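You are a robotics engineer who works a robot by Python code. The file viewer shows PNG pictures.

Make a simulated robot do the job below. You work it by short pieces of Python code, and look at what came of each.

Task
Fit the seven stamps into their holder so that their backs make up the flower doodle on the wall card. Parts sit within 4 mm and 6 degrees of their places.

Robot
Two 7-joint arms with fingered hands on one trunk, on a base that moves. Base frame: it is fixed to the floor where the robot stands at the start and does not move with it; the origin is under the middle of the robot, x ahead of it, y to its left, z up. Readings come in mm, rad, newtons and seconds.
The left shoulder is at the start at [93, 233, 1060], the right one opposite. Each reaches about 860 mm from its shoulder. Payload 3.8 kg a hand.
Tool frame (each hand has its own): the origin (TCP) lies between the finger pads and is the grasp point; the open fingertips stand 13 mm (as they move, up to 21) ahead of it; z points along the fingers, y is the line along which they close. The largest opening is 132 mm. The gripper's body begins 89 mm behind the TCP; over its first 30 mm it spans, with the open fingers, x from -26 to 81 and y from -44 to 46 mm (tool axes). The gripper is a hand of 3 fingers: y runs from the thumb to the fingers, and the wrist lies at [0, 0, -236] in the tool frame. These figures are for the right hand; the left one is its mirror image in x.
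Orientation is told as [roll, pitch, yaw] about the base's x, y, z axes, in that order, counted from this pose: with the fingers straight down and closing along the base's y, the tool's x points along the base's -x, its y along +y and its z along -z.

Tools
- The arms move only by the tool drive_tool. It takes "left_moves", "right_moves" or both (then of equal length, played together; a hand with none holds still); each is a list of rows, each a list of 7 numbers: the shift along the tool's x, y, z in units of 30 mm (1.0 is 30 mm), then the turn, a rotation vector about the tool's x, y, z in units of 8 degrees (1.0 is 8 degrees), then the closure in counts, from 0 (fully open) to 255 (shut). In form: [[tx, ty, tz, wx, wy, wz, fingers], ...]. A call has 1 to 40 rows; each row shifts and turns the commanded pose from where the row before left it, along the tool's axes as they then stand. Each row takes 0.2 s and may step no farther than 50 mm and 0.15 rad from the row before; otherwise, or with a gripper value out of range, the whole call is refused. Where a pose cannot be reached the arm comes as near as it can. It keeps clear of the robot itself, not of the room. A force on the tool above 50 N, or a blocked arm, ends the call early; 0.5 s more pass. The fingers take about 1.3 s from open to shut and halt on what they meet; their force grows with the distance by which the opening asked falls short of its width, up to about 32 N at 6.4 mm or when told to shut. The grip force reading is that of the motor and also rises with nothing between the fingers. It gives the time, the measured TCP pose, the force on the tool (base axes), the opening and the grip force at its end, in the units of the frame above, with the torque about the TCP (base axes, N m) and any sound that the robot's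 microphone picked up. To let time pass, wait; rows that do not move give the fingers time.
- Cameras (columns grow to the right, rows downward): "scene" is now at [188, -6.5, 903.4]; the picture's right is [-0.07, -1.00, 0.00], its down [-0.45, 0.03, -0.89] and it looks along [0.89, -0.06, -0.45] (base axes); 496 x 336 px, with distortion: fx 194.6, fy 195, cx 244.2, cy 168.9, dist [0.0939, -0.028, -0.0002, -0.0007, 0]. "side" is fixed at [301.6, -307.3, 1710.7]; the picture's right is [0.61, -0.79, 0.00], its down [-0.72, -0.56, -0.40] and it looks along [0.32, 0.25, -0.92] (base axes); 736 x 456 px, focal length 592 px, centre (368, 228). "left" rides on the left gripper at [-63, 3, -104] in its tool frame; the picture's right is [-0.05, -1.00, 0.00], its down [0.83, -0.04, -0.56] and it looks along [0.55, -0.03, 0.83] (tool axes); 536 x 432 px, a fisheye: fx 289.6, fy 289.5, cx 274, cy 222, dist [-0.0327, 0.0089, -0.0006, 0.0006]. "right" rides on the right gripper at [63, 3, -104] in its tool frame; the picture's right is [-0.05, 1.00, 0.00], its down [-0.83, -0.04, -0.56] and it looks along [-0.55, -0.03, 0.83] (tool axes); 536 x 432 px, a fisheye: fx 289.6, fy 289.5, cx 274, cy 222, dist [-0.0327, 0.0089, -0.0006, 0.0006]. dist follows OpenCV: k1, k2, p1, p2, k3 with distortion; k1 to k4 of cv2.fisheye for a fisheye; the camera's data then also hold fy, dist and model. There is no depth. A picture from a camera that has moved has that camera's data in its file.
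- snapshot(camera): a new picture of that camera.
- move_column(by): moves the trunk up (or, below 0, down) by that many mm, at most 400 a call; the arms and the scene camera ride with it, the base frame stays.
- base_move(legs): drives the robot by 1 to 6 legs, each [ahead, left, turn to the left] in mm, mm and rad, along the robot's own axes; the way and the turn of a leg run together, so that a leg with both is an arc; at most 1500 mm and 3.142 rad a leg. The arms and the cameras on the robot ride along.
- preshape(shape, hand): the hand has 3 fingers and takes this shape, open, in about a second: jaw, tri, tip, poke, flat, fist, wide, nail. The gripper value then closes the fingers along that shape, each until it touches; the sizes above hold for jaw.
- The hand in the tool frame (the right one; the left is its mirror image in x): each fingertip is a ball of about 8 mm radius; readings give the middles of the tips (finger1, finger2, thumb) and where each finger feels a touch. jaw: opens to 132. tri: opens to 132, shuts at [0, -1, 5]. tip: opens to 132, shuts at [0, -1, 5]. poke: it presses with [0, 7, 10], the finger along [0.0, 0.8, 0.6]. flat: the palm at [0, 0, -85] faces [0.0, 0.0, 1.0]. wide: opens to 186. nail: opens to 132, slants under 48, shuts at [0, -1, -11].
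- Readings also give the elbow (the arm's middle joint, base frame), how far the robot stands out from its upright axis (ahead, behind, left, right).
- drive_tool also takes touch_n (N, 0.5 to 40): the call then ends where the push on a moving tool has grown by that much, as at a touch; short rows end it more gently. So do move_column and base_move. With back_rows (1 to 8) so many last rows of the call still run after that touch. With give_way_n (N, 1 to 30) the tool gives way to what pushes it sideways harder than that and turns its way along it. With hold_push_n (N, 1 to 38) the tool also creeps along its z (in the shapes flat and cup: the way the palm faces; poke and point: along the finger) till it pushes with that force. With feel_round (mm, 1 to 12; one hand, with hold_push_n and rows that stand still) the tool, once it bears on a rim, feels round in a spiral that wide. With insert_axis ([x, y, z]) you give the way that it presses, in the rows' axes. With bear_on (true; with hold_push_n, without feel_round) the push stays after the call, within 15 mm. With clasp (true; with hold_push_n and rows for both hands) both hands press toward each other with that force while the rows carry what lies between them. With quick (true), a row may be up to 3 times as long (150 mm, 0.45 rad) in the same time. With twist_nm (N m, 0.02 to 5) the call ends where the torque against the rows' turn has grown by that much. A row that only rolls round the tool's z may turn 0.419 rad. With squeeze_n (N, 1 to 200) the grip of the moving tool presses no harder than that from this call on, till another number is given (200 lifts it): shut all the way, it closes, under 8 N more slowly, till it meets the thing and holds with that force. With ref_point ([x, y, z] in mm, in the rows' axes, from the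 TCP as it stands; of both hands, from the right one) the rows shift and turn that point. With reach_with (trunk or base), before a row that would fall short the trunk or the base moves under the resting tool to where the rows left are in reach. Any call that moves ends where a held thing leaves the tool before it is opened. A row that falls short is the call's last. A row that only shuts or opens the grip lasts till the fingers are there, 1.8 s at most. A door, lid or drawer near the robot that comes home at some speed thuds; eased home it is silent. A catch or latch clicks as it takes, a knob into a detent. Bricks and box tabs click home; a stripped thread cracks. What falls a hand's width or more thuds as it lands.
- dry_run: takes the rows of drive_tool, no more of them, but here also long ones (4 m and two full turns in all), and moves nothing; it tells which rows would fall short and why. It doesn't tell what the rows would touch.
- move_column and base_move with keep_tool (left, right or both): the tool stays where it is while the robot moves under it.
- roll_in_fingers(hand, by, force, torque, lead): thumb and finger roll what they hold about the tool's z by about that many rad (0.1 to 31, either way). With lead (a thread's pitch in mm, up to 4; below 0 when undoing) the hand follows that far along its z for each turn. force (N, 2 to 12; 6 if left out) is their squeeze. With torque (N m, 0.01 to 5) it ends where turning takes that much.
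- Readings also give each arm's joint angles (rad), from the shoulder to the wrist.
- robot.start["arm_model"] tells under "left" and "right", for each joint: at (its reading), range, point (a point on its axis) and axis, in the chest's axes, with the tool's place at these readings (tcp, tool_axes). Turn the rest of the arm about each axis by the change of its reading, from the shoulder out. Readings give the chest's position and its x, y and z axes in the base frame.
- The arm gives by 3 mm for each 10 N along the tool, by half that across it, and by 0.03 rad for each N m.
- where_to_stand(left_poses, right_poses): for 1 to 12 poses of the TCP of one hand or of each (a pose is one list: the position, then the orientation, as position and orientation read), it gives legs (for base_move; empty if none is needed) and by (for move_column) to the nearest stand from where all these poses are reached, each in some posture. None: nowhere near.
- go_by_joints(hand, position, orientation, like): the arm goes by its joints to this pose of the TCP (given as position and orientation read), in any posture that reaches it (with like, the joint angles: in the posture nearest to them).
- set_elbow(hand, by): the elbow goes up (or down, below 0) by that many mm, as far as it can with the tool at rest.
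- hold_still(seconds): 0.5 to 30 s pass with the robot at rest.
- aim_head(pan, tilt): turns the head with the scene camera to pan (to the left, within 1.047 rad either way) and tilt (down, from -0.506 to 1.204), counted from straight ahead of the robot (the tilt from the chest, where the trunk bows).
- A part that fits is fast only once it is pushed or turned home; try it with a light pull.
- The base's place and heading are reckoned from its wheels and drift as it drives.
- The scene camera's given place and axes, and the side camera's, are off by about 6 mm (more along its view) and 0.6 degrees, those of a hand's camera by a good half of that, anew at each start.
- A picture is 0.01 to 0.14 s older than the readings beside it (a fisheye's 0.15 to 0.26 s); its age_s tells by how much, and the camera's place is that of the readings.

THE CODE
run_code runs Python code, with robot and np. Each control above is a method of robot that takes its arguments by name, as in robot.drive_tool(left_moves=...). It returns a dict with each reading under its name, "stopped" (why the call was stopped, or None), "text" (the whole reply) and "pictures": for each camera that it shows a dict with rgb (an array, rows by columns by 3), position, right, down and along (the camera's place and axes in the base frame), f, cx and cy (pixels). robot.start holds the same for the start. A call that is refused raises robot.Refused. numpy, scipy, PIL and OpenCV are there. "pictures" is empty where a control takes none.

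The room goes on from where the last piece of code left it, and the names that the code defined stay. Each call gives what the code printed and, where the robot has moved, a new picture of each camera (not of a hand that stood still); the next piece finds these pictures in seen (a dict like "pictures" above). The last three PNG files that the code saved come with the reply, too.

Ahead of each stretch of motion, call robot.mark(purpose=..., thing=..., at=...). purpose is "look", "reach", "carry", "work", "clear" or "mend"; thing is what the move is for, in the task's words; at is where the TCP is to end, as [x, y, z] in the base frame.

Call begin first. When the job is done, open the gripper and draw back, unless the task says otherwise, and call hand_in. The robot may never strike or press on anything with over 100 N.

Request:
begin()

```text
The code runs in /workdir/runs/start0.
clock: 0.0
left_position: [368.7, 50.5, 1017.5]
left_orientation: [0.001, -0.001, -0.001]
left_contact_force: [0.1, 0.0, 0.3]
left_wrist_torque: [0.04, 0.0, 0.04]
left_opening: 131.7
left_finger_force: 0.0
left_shape: jaw
left_fingertips: [[-12.0, 73.6, 5.8], [11.7, 73.9, 4.5], [0.2, -75.7, 3.6]]
left_joint angles: [2.264, 0.908, -0.988, 2.005, -1.107, 1.841, 0.147]
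left_elbow: [385.0, 331.8, 1161.8]
right_position: [310.0, -205.2, 1041.5]
right_orientation: [-0.001, 0.0, 0.0]
right_contact_force: [-0.3, 0.4, 0.3]
right_wrist_torque: [-0.01, 0.0, 0.0]
right_opening: 132.1
right_finger_force: 0.1
right_shape: jaw
right_fingertips: [[11.5, 73.6, 5.3], [-12.5, 74.0, 5.3], [0.1, -75.2, 3.5]]
right_joint angles: [0.571, 2.463, 0.546, 2.185, -0.574, 1.445, 2.513]
right_elbow: [120.7, -437.5, 1291.8]
trunk travel left (down, up): [-350.0, 132.0]
robot x, y, heading: [2.2, 1.6, -0.003]
stands out: [456.0, 280.0, 399.0, 514.0]
chest position: [46.4, 0.5, 1048.9]
chest axes: [[0.874, 0.0, -0.4859], [0.0, 1.0, 0.0], [0.4859, 0.0, 0.874]]
head pan, tilt: [-0.068, 0.464]
at 0 s; pictures: scene, right, left, side
```

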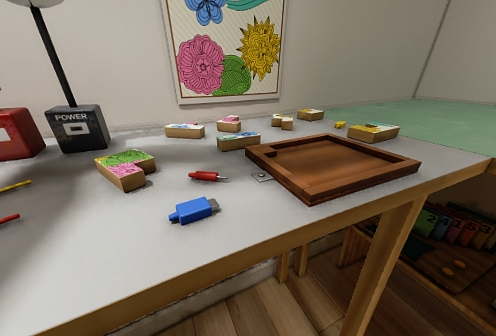

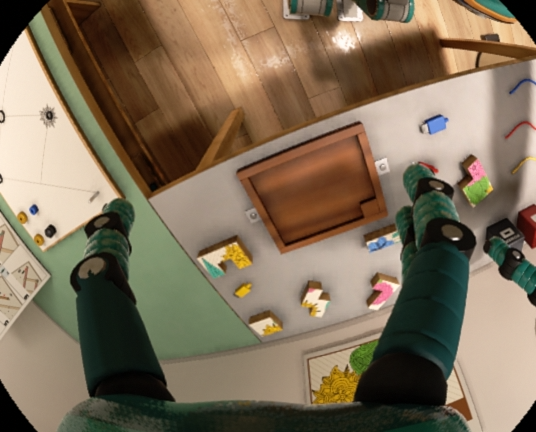

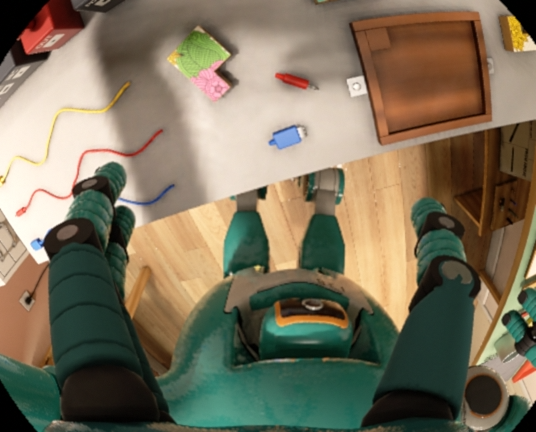

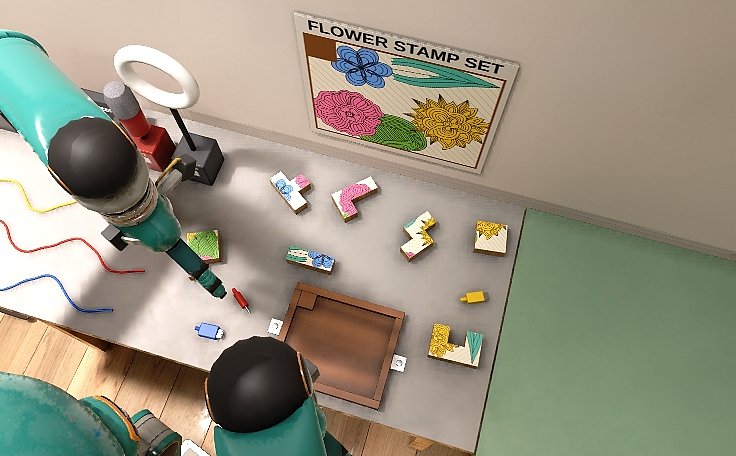

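```python
from PIL import Image
import cv2, json, pickle
S=robot.start
print(S.keys())
P0=S['pictures']
for k,p in P0.items():
    print(k,{a:(b if a!='rgb' else b.shape) for a,b in p.items()})
    Image.fromarray(p['rgb']).save(f'start_{k}.png')
def crop(img,box,s,name):
    im=Image.fromarray(img).crop(box); im=im.resize((int(im.width*s),int(im.height*s)),Image.LANCZOS); im.save(name); return im
crop(P0['side']['rgb'],(280,0,540,190),5,'a.png')
crop(P0['side']['rgb'],(170,150,530,420),4,'b.png')
print(S['arm_model'])
```

```text
dict_keys(['stopped', 'text', 'clock', 'left_position', 'left_orientation', 'left_contact_force', 'left_wrist_torque', 'left_opening', 'left_finger_force', 'left_shape', 'left_fingertips', 'left_joint angles', 'left_elbow', 'right_position', 'right_orientation', 'right_contact_force', 'right_wrist_torque', 'right_opening', 'right_finger_force', 'right_shape', 'right_fingertips', 'right_joint angles', 'right_elbow', 'trunk travel left (down, up)', 'robot x, y, heading', 'stands out', 'chest position', 'chest axes', 'head pan, tilt', 'pictures', 'arm_model'])
scene {'position': array([188. ,  -6.5, 903.4]), 'right': array([-0.0678, -0.9977,  0.    ]), 'down': array([-0.4471,  0.0304, -0.894 ]), 'along': array([ 0.8919, -0.0606, -0.4481]), 'f': 194.6, 'cx': 244.2, 'cy': 168.9, 'fy': 195.0, 'dist': array([ 0.0939, -0.028 , -0.0002, -0.0007,  0.    ]), 'model': 'radial', 'age_s': 0.043, 'rgb': (336, 496, 3)}
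right {'position': array([ 246.5, -201.8, 1145. ]), 'right': array([5.300e-02, 9.986e-01, 2.000e-04]), 'down': array([ 0.8305, -0.0442,  0.5552]), 'along': array([ 0.5545, -0.0293, -0.8317]), 'f': 289.6, 'cx': 274.0, 'cy': 222.0, 'fy': 289.5, 'dist': array([-0.0327,  0.0089, -0.0006,  0.0006]), 'model': 'fisheye', 'age_s': 0.204, 'rgb': (432, 536, 3)}
left {'position': array([ 432.3,   52.9, 1121.5]), 'right': array([ 5.190e-02, -9.987e-01, -2.000e-04]), 'down': array([-0.8311, -0.0434,  0.5544]), 'along': array([-0.5537, -0.0286, -0.8323]), 'f': 289.6, 'cx': 274.0, 'cy': 222.0, 'fy': 289.5, 'dist': array([-0.0327,  0.0089, -0.0006,  0.0006]), 'model': 'fisheye', 'age_s': 0.224, 'rgb': (432, 536, 3)}
side {'position': array([ 301.6, -307.3, 1710.7]), 'right': array([ 0.6123, -0.7906,  0.    ]), 'down': array([-0.724 , -0.5607, -0.4018]), 'along': array([ 0.3176,  0.246 , -0.9157]), 'f': 591.6, 'cx': 368.0, 'cy': 228.0, 'age_s': 0.02, 'rgb': (456, 736, 3)}
{'left': {'at': [2.26387, 0.90705, -0.98786, 2.00573, -1.10724, 1.84045, 0.14678], 'range': [[-1.15192, 2.96706], [-0.40143, 2.56563], [-2.56563, 2.56563], [0.03491, 2.51327], [-2.86234, 2.86234], [-2.00713, 2.00713], [-3.00197, 3.00197]], 'point': [[20.0, 173.9, 0.0], [35.7, 233.0, 31.9], [96.8, 270.7, 96.7], [239.8, 333.0, 262.5], [232.9, 241.8, 302.3], [181.7, 48.9, 335.5], [208.4, 48.8, 287.5]], 'axis': [[0.0, -0.9553, -0.2955], [-0.6389, -0.2274, 0.735], [-0.6319, -0.3899, -0.6699], [0.7749, -0.3014, -0.5555], [0.2529, 0.9534, -0.1645], [0.8646, -0.1464, 0.4806], [-0.4858, 0.0003, 0.8741]], 'slides': [False, False, False, False, False, False, False], 'tcp': [296.5, 48.8, 129.0], 'tool_axes': [[-0.8741, 0.0001, -0.4858], [0.0002, 1.0, -0.0002], [0.4858, -0.0003, -0.8741]]}, 'right': {'at': [0.57142, 2.46353, 0.54699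, 2.1848, -0.57369, 1.44478, 2.51345], 'range': [[-1.15192, 2.96706], [-0.40143, 2.56563], [-2.56563, 2.56563], [0.03491, 2.51327], [-2.86234, 2.86234], [-2.00713, 2.00713], [-3.00197, 3.00197]], 'point': [[20.0, -173.9, 0.0], [31.0, -242.0, 3.1], [1.8, -305.2, 70.2], [-52.0, -437.2, 247.6], [3.3, -367.7, 292.9], [118.8, -205.3, 328.1], [145.5, -205.3, 280.1]], 'axis': [[0.0, -0.9553, 0.2955], [-0.8412, -0.1598, -0.5166], [-0.3021, -0.6536, 0.694], [-0.8206, 0.5487, 0.1596], [0.5705, 0.8026, 0.174], [-0.707, 0.5878, -0.3933], [0.4864, 0.0004, -0.8738]], 'slides': [False, False, False, False, False, False, False], 'tcp': [233.7, -205.2, 121.6], 'tool_axes': [[-0.8738, 0.0002, -0.4864], [0.0, 1.0, 0.0004], [0.4864, 0.0004, -0.8738]]}}
at 0 s; pictures: start_side.png, a.png, b.png
```

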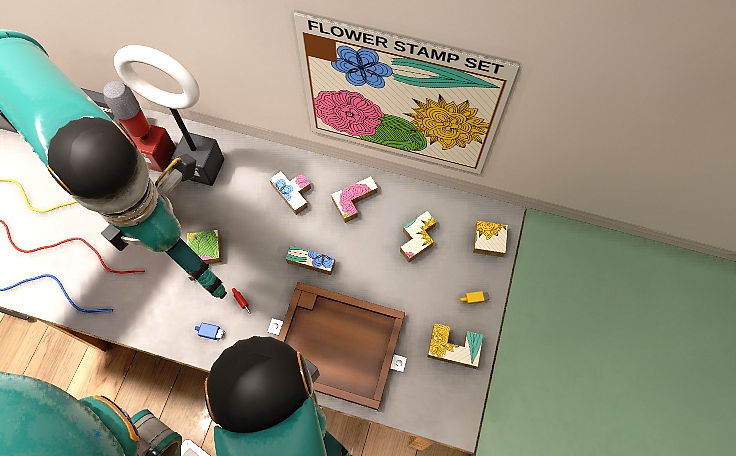

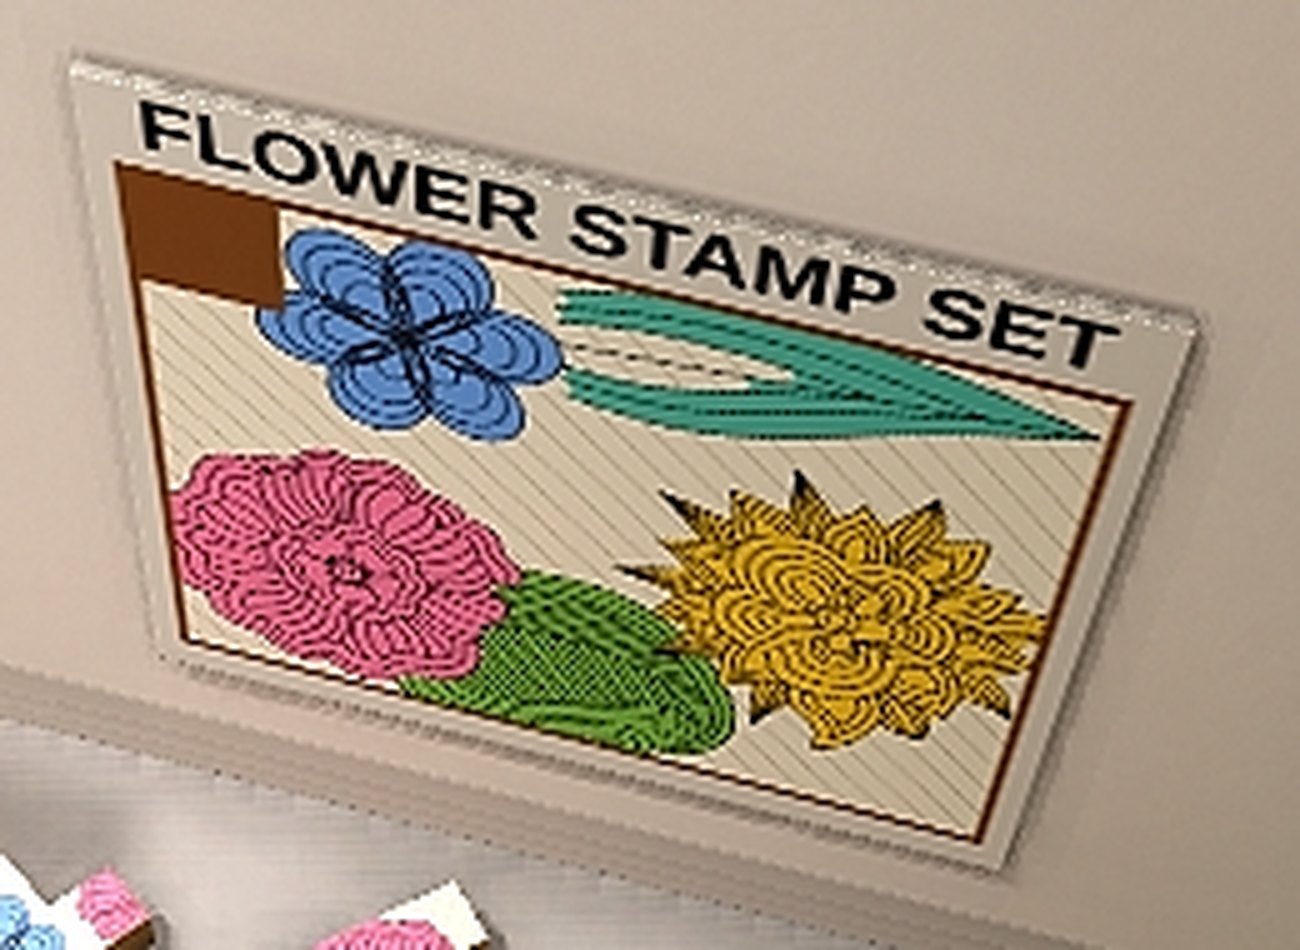

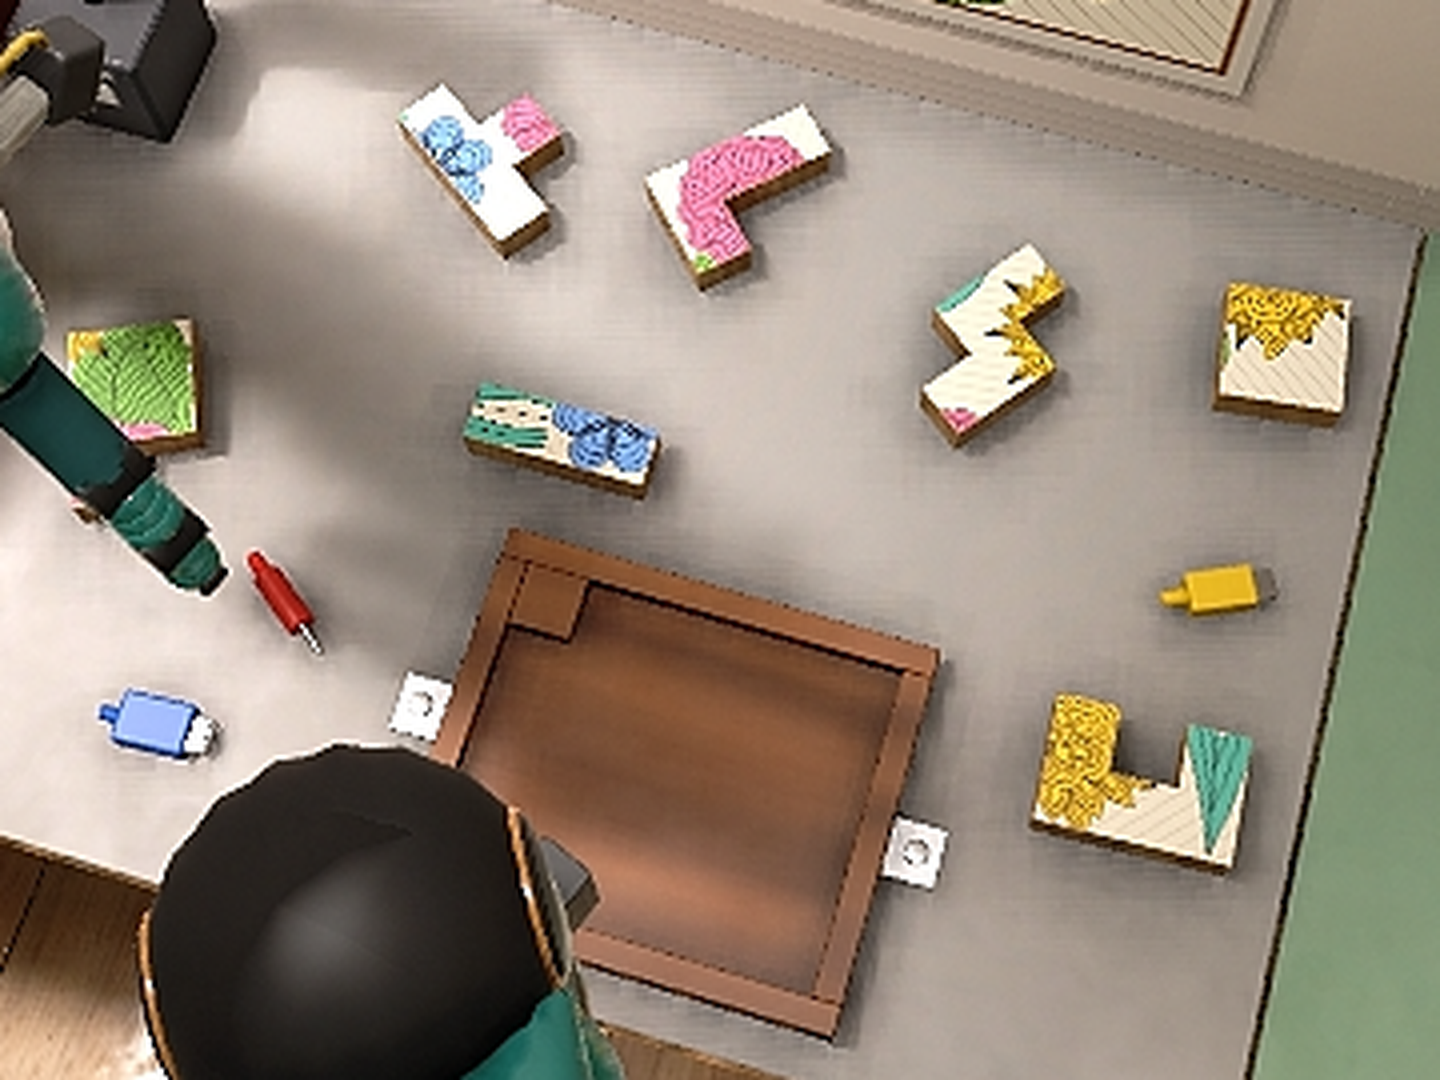

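```python
from scipy.spatial.transform import Rotation as Rot
from scipy.optimize import least_squares
def camR(p): 
    R=np.array([p['right'],p['down'],p['along']],float)
    U,_,Vt=np.linalg.svd(R); return U@Vt
def proj(p,X):
    X=np.atleast_2d(np.asarray(X,float)); c=(X-p['position'])@camR(p).T
    fx=p['f']; fy=p.get('fy',fx); m=p.get('model')
    if m=='fisheye':
        r=np.hypot(c[:,0],c[:,1]); th=np.arctan2(r,c[:,2]); k=p['dist']
        td=th*(1+k[0]*th**2+k[1]*th**4+k[2]*th**6+k[3]*th**8); s=td/np.maximum(r,1e-9)
        x=c[:,0]*s;y=c[:,1]*s
    else:
        x=c[:,0]/c[:,2];y=c[:,1]/c[:,2]
        if m=='radial':
            k1,k2,p1,p2,k3=p['dist'];r2=x*x+y*y;d=1+k1*r2+k2*r2**2+k3*r2**3
            x,y=x*d+2*p1*x*y+p2*(r2+2*x*x),y*d+p1*(r2+2*y*y)+2*p2*x*y
    return np.c_[fx*x+p['cx'],fy*y+p['cy']]
def ray(p,uv):
    uv=np.atleast_2d(np.asarray(uv,float)); fx=p['f']; fy=p.get('fy',fx); m=p.get('model')
    x=(uv[:,0]-p['cx'])/fx;y=(uv[:,1]-p['cy'])/fy
    if m=='fisheye':
        td=np.hypot(x,y);th=td.copy();k=p['dist']
        for _ in range(20): th=td/(1+k[0]*th**2+k[1]*th**4+k[2]*th**6+k[3]*th**8)
        s=np.sin(th)/np.maximum(td,1e-9); d=np.c_[x*s,y*s,np.cos(th)]
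    else:
        if m=='radial':
            q=cv2.undistortPoints(np.c_[x,y].reshape(-1,1,2),np.eye(3),np.asarray(p['dist'],float)).reshape(-1,2);x,y=q[:,0],q[:,1]
        d=np.c_[x,y,np.ones_like(x)]; d/=np.linalg.norm(d,axis=1)[:,None]
    return d@camR(p)
def onz(p,uv,z):
    d=ray(p,uv);t=(z-p['position'][2])/d[:,2];return p['position']+d*t[:,None]
def tri(obs):
    A=np.zeros((3,3));b=np.zeros(3)
    for p,uv in obs:
        d=ray(p,uv)[0];M=np.eye(3)-np.outer(d,d);A+=M;b+=M@p['position']
    X=np.linalg.solve(A,b)
    return X,[np.round(proj(p,X)[0]-uv,1) for p,uv in obs]
from PIL import ImageDraw
def zoom(img,box,s,name,step=10,pts=None):
    im=Image.fromarray(img).crop(box); im=im.resize((int(im.width*s),int(im.height*s)),Image.BICUBIC)
    d=ImageDraw.Draw(im)
    for u in range((box[0]//step+1)*step,box[2],step):
        x=(u-box[0]+.5)*s; d.line([(x,0),(x,8)],fill=(255,0,0)); d.text((x+2,8),str(u),fill=(255,0,0))
    for v in range((box[1]//step+1)*step,box[3],step):
        y=(v-box[1]+.5)*s; d.line([(0,y),(8,y)],fill=(255,0,0)); d.text((10,y-5),str(v),fill=(255,0,0))
    if pts is not None:
        for u,v in pts:
            x=(u-box[0]+.5)*s;y=(v-box[1]+.5)*s; d.ellipse([x-2,y-2,x+2,y+2],outline=(0,255,255))
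    im.save(name)
zoom(P0['scene']['rgb'],(150,90,430,220),5,'a.png')
zoom(P0['right']['rgb'],(190,110,430,345),5,'b.png')
zoom(P0['left']['rgb'],(150,0,536,160),4,'c.png')
```

```text
at 0 s; pictures: a.png, b.png, c.png
```

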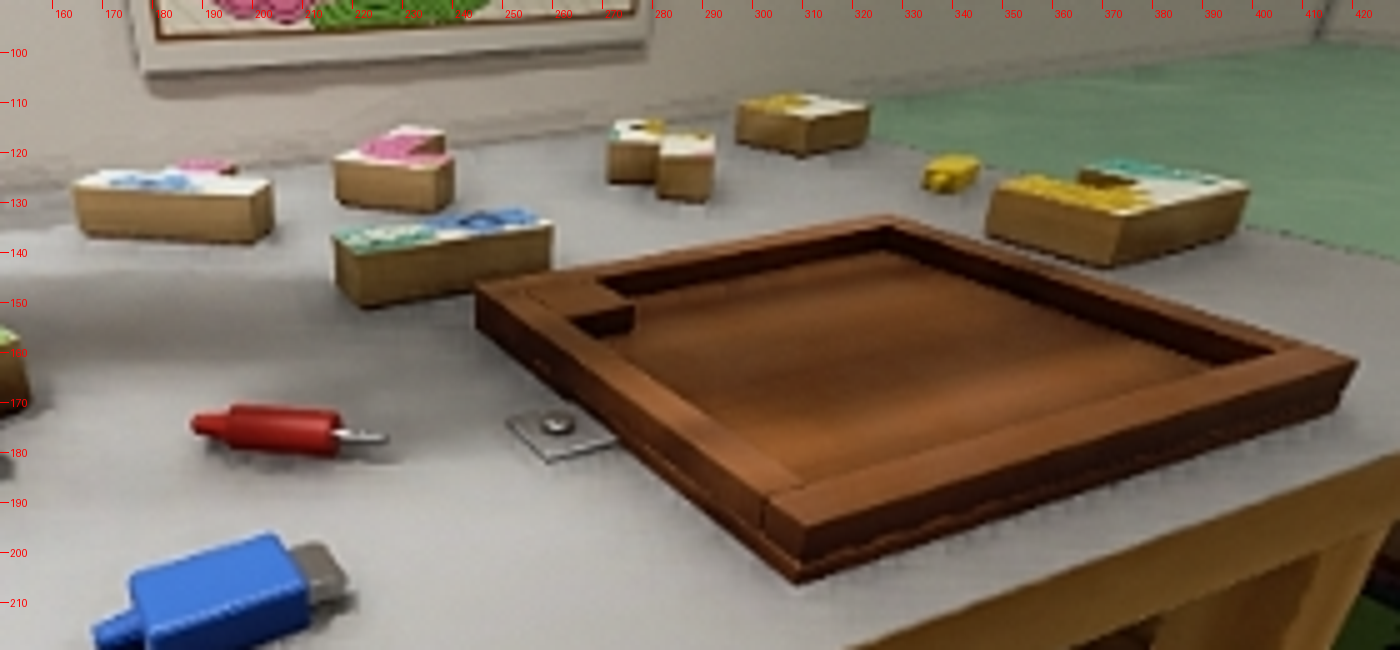

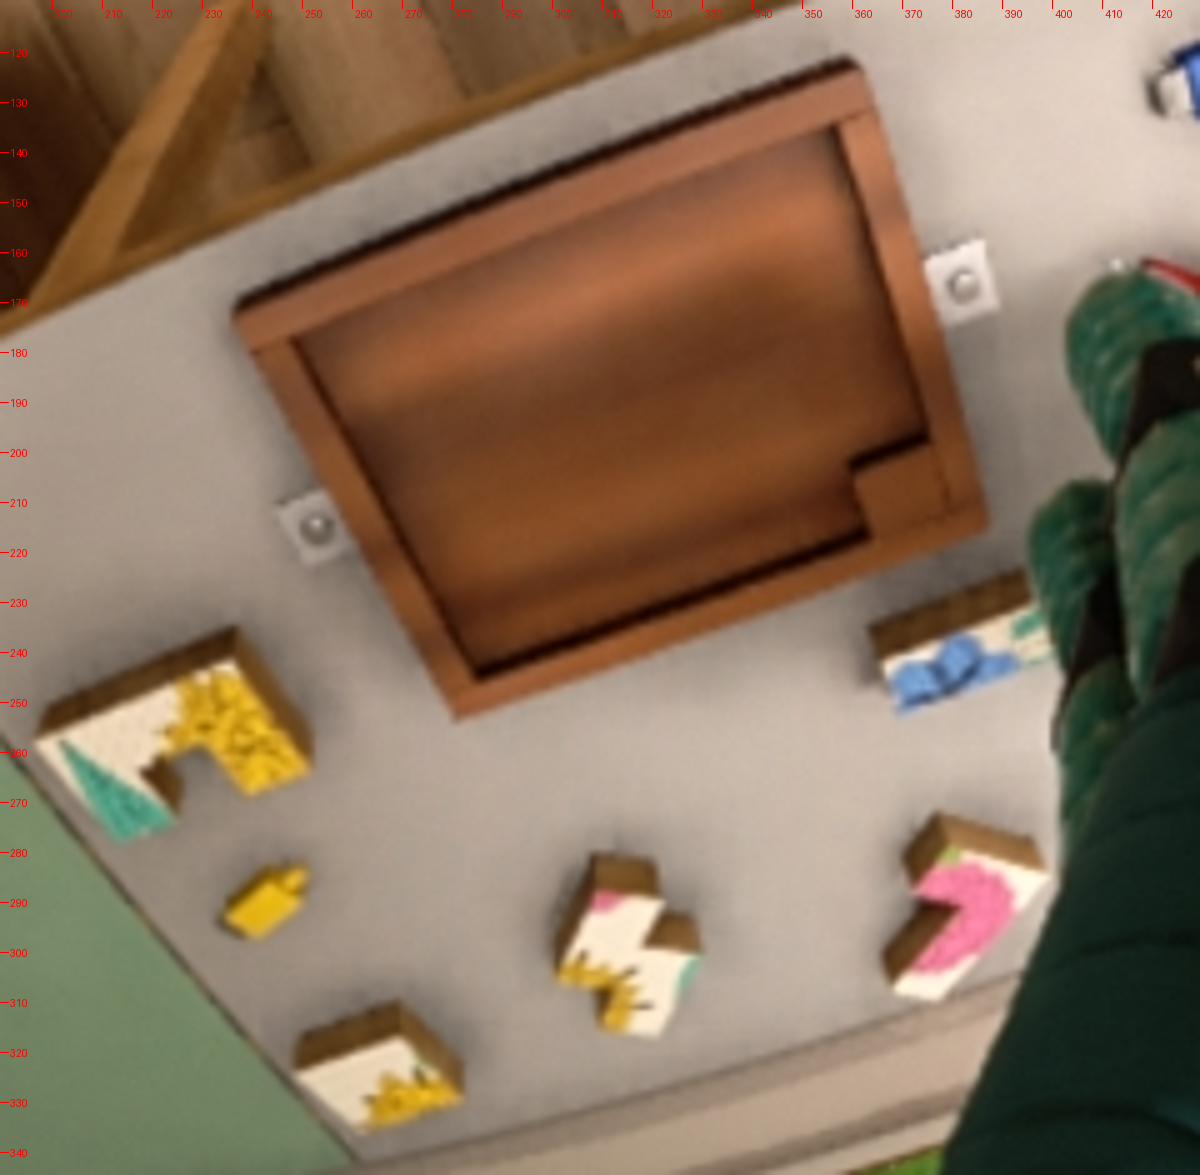

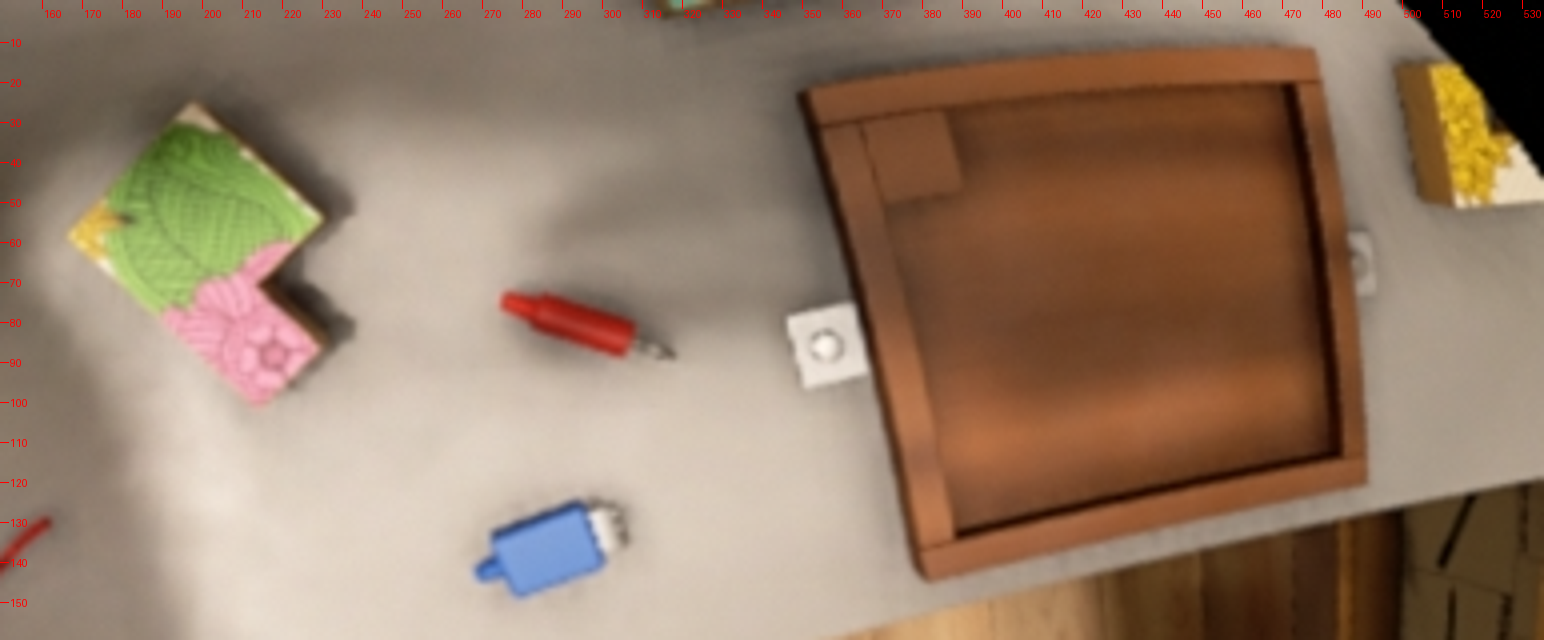

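```python
def cs(x,y): return (x/4+170-.5,y/4+150-.5)
def cc(x,y): return (x/5+150-.5,y/5+90-.5)
def cr(x,y): return (x/5+190-.5,y/5+110-.5)
def cl(x,y): return (x/4+150-.5,y/4-.5)
OB={
'A':dict(side=cs(513,529),scene=cc(475,284),right=cr(988,527),left=cl(808,90)),
'B':dict(side=cs(940,650),scene=cc(890,213),right=cr(455,720),left=cl(1316,48)),
'C':dict(side=cs(836,1035),scene=cc(1358,361),right=cr(233,318),left=cl(1367,482)),
'D':dict(scene=cc(806,528),right=cr(861,68),left=cl(927,581)),
'screwL':dict(side=cs(421,705),scene=cc(557,423),right=cr(962,286),left=cl(826,345)),
'screwR':dict(side=cs(916,852),right=cr(316,527)),
'blk':dict(side=cs(571,641),scene=cc(635,306),right=cr(852,470),left=cl(962,190)),
'Unl':dict(side=cs(1032,818),scene=cc(1117,217),right=cr(232,660),left=cl(1455,207)),
'Unr':dict(side=cs(1232,866),scene=cc(1251,188),right=cr(35,741)),
'Ufl':dict(side=cs(1056,693),scene=cc(990,192),right=cr(311,770),left=cl(1430,64)),
'Onl':dict(side=cs(1216,392),scene=cc(806,117),right=cr(402,1035)),
'Onr':dict(side=cs(1341,413),scene=cc(872,104),right=cr(295,1072)),
'Ofl':dict(side=cs(1227,283),scene=cc(736,104),right=cr(464,1100)),
'Lc':dict(side=cs(645,181),scene=cc(333,157),right=cr(1047,874)),
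'Inr':dict(side=cs(645,481),scene=cc(553,222),right=cr(881,662)),
}
for k,o in OB.items():
    X,r=tri([(P0[c],np.array(uv)) for c,uv in o.items()]);print(k,X.round(1),r)
```

```text
A [478.3 -31.2 793.1] [array([ 2.7, -1. ]), array([2.8, 2.5]), array([5.9, 0.3]), array([1.8, 1.4])]
B [ 543.7 -198.2  794.3] [array([ 2.4, -1.3]), array([4.4, 1.4]), array([5.7, 1.3]), array([-0.3,  1.2])]
C [ 401.8 -253.4  794.2] [array([ 2.1, -2.7]), array([10.4,  2.7]), array([5.3, 1.2]), array([ 0.3, -0. ])]
D [338.3 -87.  792.7] [array([6.8, 4.5]), array([5.7, 1.7]), array([ 1.7, -2. ])]
screwL [402.3 -47.  782.7] [array([ 3.1, -1.4]), array([3.6, 3.4]), array([6.4, 0.1]), array([1.8, 1.1])]
screwR [ 467.6 -240.3  795.6] [array([1.3, 2.4]), array([2.6, 1.1])]
blk [457.1 -79.  792.6] [array([ 2.5, -1.6]), array([3.6, 2.6]), array([5.7, 0.6]), array([1.1, 1.5])]
Unl [ 511.2 -264.9  800.3] [array([ 2.1, -2.4]), array([7.4, 1.2]), array([5.7, 1.1]), array([-0.6,  0.2])]
Unr [ 542.  -335.2  800. ] [array([ 1.4, -2.2]), array([6.9, 1.1]), array([4.8, 1.3])]
Ufl [ 557.6 -245.1  798.8] [array([ 2.8, -1.9]), array([5.6, 0.5]), array([5.6, 0.8]), array([-1.3,  0.9])]
Onl [ 698.8 -223.9  800. ] [array([ 1.5, -0.5]), array([3.5, 1.1]), array([5.1, 1. ])]
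Onr [ 722.2 -269.   800.9] [array([ 1. , -0.8]), array([3.6, 1.1]), array([4.6, 1.4])]
Ofl [ 743.4 -200.7  800. ] [array([ 1.9, -0.4]), array([3.1, 0.8]), array([5.1, 0.4])]
Lc [629.4  21.6 800.4] [array([2.8, 0.7]), array([2.2, 1.2]), array([5. , 0.1])]
Inr [523.3 -63.3 800.4] [array([2.2, 0.3]), array([3.1, 1.6]), array([5.5, 0.7])]
at 0 s; pictures: none, as the robot has not moved
```

```python
def adj(p,d):
    q=dict(p);R=camR(p)
    q['position']=p['position']+d[:3]@R
    R2=Rot.from_rotvec(d[3:6]).as_matrix().T@R
    q['right'],q['down'],q['along']=R2;return q
cams=['side','scene','right','left']
sg={'side':(6,.6),'scene':(6,.6),'right':(3.3,.35),'left':(3.3,.35)}
keys=list(OB)
X0=np.array([tri([(P0[c],np.array(uv)) for c,uv in OB[k].items()])[0] for k in keys])
def res(v):
    C={c:adj(P0[c],v[6*i:6*i+6]) for i,c in enumerate(cams)}
    X=v[24:].reshape(-1,3);r=[]
    for k,x in zip(keys,X):
        for c,uv in OB[k].items(): r+=list((proj(C[c],x)[0]-uv)/.5)
    for i,c in enumerate(cams):
        r+=list(v[6*i:6*i+3]/sg[c][0])+list(v[6*i+3:6*i+6]/np.radians(sg[c][1]))
    zz=X[[keys.index(k) for k in ['A','B','C','D','blk']],2];r+=list((zz-zz.mean())/.1)
    zz=X[[keys.index(k) for k in keys[7:]],2];r+=list((zz-zz.mean())/.1)
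    return np.array(r)
s=least_squares(res,np.r_[np.zeros(24),X0.ravel()],x_scale='jac')
print(s.cost,len(s.fun))
for i,c in enumerate(cams): print(c,s.x[6*i:6*i+3].round(1),np.degrees(s.x[6*i+3:6*i+6]).round(2))
X=dict(zip(keys,s.x[24:].reshape(-1,3)))
for k in keys: print(k,X[k].round(1))
C0={c:adj(P0[c],s.x[6*i:6*i+6]) for i,c in enumerate(cams)}
D0={c:s.x[6*i:6*i+6].copy() for i,c in enumerate(cams)}
for a,b in ['AB','BC','CD','DA']: print(a,b,np.linalg.norm(X[a]-X[b]),np.degrees(np.arctan2(*(X[b]-X[a])[[1,0]])))
def ortho(p,z,cx,cy,w,h,s=3,yaw=0):
    # image up = direction yaw ; right = -left
    ex=np.array([np.cos(yaw),np.sin(yaw)]);ey=np.array([-np.sin(yaw),np.cos(yaw)])
    W,H=int(w*s),int(h*s)
    uu,vv=np.meshgrid((np.arange(W)-W/2+.5)/s,(np.arange(H)-H/2+.5)/s)
    xy=np.array([cx,cy])-vv[...,None]*ex-uu[...,None]*ey
    uv=proj(p,np.c_[xy.reshape(-1,2),np.full(W*H,z)]).reshape(H,W,2).astype(np.float32)
    return cv2.remap(p['rgb'],uv[...,0],uv[...,1],cv2.INTER_CUBIC)
def gridimg(im,cx,cy,w,h,s,step=20):
    im=Image.fromarray(im);d=ImageDraw.Draw(im)
    for x in range(int((cx-h/2)//step+1)*step,int(cx+h/2),step):
        v=(cx-x)*s+h*s/2;d.line([(0,v),(8,v)],fill=(255,0,0));d.text((10,v-5),str(x),fill=(255,0,0))
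    for y in range(int((cy-w/2)//step+1)*step,int(cy+w/2),step):
        u=(cy-y)*s+w*s/2;d.line([(u,0),(u,8)],fill=(255,0,0));d.text((u-8,10),str(y),fill=(255,0,0))
    return im
zt=X['Unl'][2]
gridimg(ortho(C0['side'],zt,540,-90,600,520,2.5),540,-90,600,520,2.5).save('a.png')
src=np.float32([[116,161],[1133,402],[979,843],[183,640]])/5+[280,0]-.5
H=cv2.getPerspectiveTransform(np.float32(src),np.float32([[0,0],[900,0],[900,750],[0,750]]))
card=cv2.warpPerspective(P0['side']['rgb'],H,(900,750),flags=cv2.INTER_CUBIC)
c2=card.copy()
for i in range(1,6): cv2.line(c2,(150*i,0),(150*i,750),(255,0,0),1);cv2.line(c2,(0,150*i),(900,150*i),(255,0,0),1)
Image.fromarray(c2).save('b.png')
```

```text
19.827868380794005 139
side [ 0.3 -2.4  0.3] [0.03 0.41 0.07]
scene [ 1.8  4.5 -8.2] [-0.29  0.41  0.1 ]
right [ 3.1  1.8 -3. ] [0.01 0.47 0.  ]
left [ 3.3 -3.7  1.9] [-0.13 -0.08 -0.11]
A [481.3 -31.3 790.4]
B [ 547.  -200.2  790.4]
C [ 403.2 -255.8  790.4]
D [337.5 -86.9 790.4]
screwL [404.9 -47.2 779.2]
screwR [ 478.6 -239.2  779. ]
blk [459.8 -79.6 790.4]
Unl [ 513.9 -267.6  796.4]
Unr [ 545.2 -339.   796.4]
Ufl [ 560.2 -247.2  796.4]
Onl [ 705.  -226.4  796.4]
Onr [ 729.  -272.4  796.4]
Ofl [ 750.1 -202.8  796.4]
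Lc [636.4  23.4 796.4]
Inr [528.5 -63.  796.4]
A B 181.22549325992762 -68.76028496371818
B C 154.2006263648588 -158.863252245788
C D 181.2639148509788 111.2449003762325
D A 154.21710468129766 21.122484315264384
at 0 s; pictures: a.png, b.png
```

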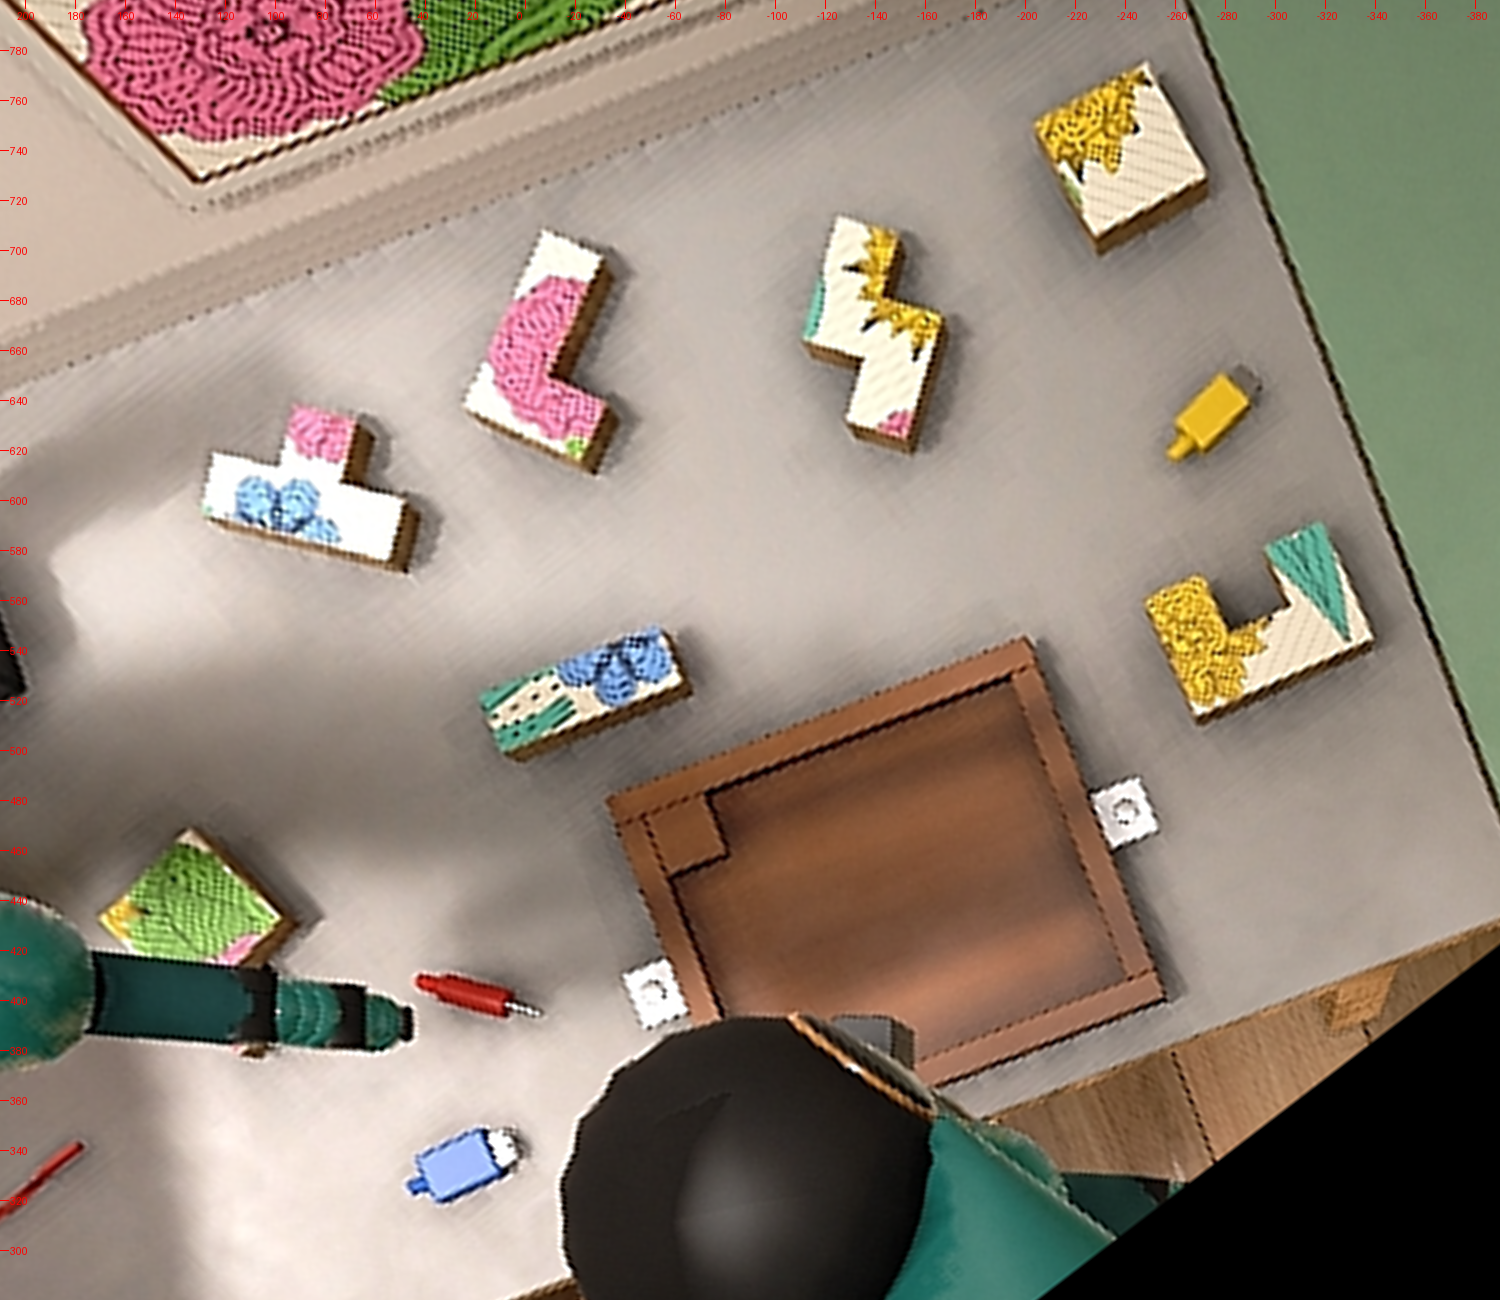

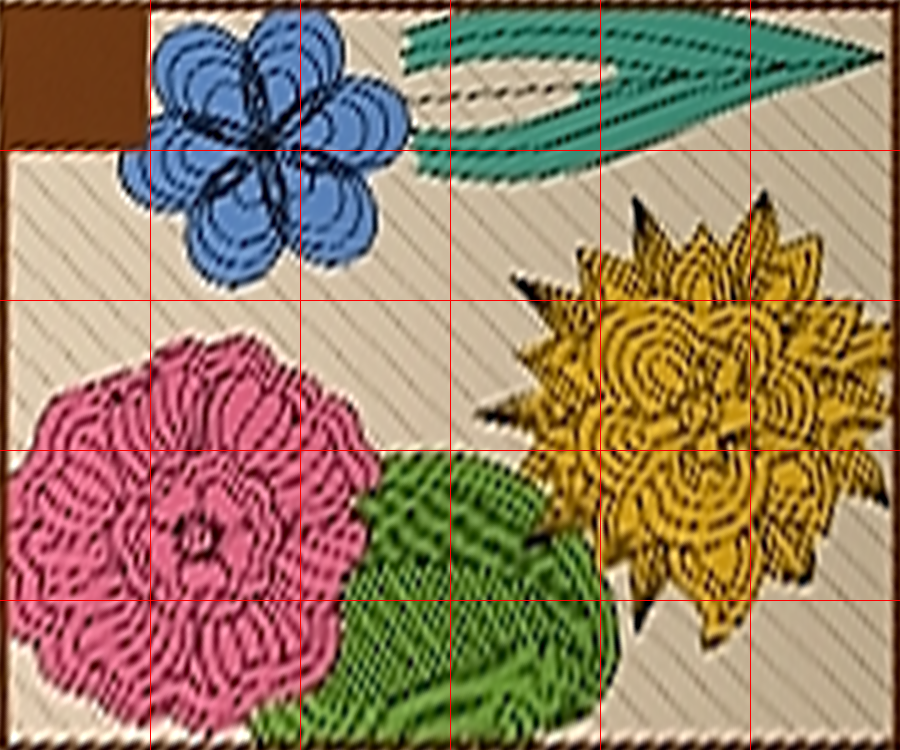

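```python
th0=np.radians(21.2); nn=np.array([np.cos(th0),np.sin(th0),0]); ww=np.array([-np.sin(th0),np.cos(th0),0])
def nw(X): X=np.atleast_2d(X); return np.c_[X@nn,X@ww,X[:,2]].round(1)
# heights from the scene camera: vertical edges
def height(p,xy,uv):
    zs=np.linspace(750,820,701);e=np.linalg.norm(proj(p,np.c_[np.tile(xy,(701,1)),zs])-uv,axis=1);return zs[e.argmin()].round(1),e.min().round(1)
print('D bottom',height(C0['scene'],X['D'][:2],cc(800,584)),'C bottom',height(C0['scene'],X['C'][:2],cc(1337,408)),'A',height(C0['scene'],X['A'][:2],cc(477,328)))
print('blk bottom',height(C0['scene'],X['blk'][:2],cc(635,331)))
print('U bottom',height(C0['scene'],X['Unl'][:2],cc(1110,267)),'O',height(C0['scene'],X['Onl'][:2],cc(803,156)))
print('card BL',nw(tri([(C0['side'],np.array([183/5+279.5,640/5-.5])),(C0['scene'],np.array(cc(157,39)))])[0]))
print('table back edge',nw(onz(C0['side'],[cs(560,5),cs(1000,120),cs(1425,235)],777)))
print('table front edge',nw(onz(C0['side'],[cs(10,838),cs(700,1050)],777)))
print('green edge',nw(onz(C0['right'],[(150,196),(100,135),(30,32)],777)))
print('lamp',nw(onz(C0['side'],[(213,186),(225,160)],777)))
zoom(P0['left']['rgb'],(130,140,460,432),4,'a.png',20)
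zoom(P0['right']['rgb'],(0,0,536,260),2.7,'b.png',20)
zoom(P0['scene']['rgb'],(0,0,496,336),3,'c.png',20)
```

```text
D bottom (np.float64(776.5), np.float64(0.7)) C bottom (np.float64(777.2), np.float64(0.4)) A (np.float64(775.0), np.float64(0.3))
blk bottom (np.float64(781.6), np.float64(0.5))
U bottom (np.float64(778.4), np.float64(1.1)) O (np.float64(776.5), np.float64(0.7))
card BL [[ 699.5 -152.8  838.3]]
table back edge [[ 685.7 -139.1  777. ]
 [ 685.2 -346.9  777. ]
 [ 682.8 -539.8  777. ]]
table front edge [[ 265.3  -53.3  777. ]
 [ 265.2 -336.7  777. ]]
green edge [[ 262.1 -528.7  777. ]
 [ 136.7 -545.8  777. ]
 [ -94.3 -574.1  777. ]]
lamp [[568.1   2.  777. ]
 [623.7   1.5 777. ]]
at 0 s; pictures: a.png, b.png, c.png
```

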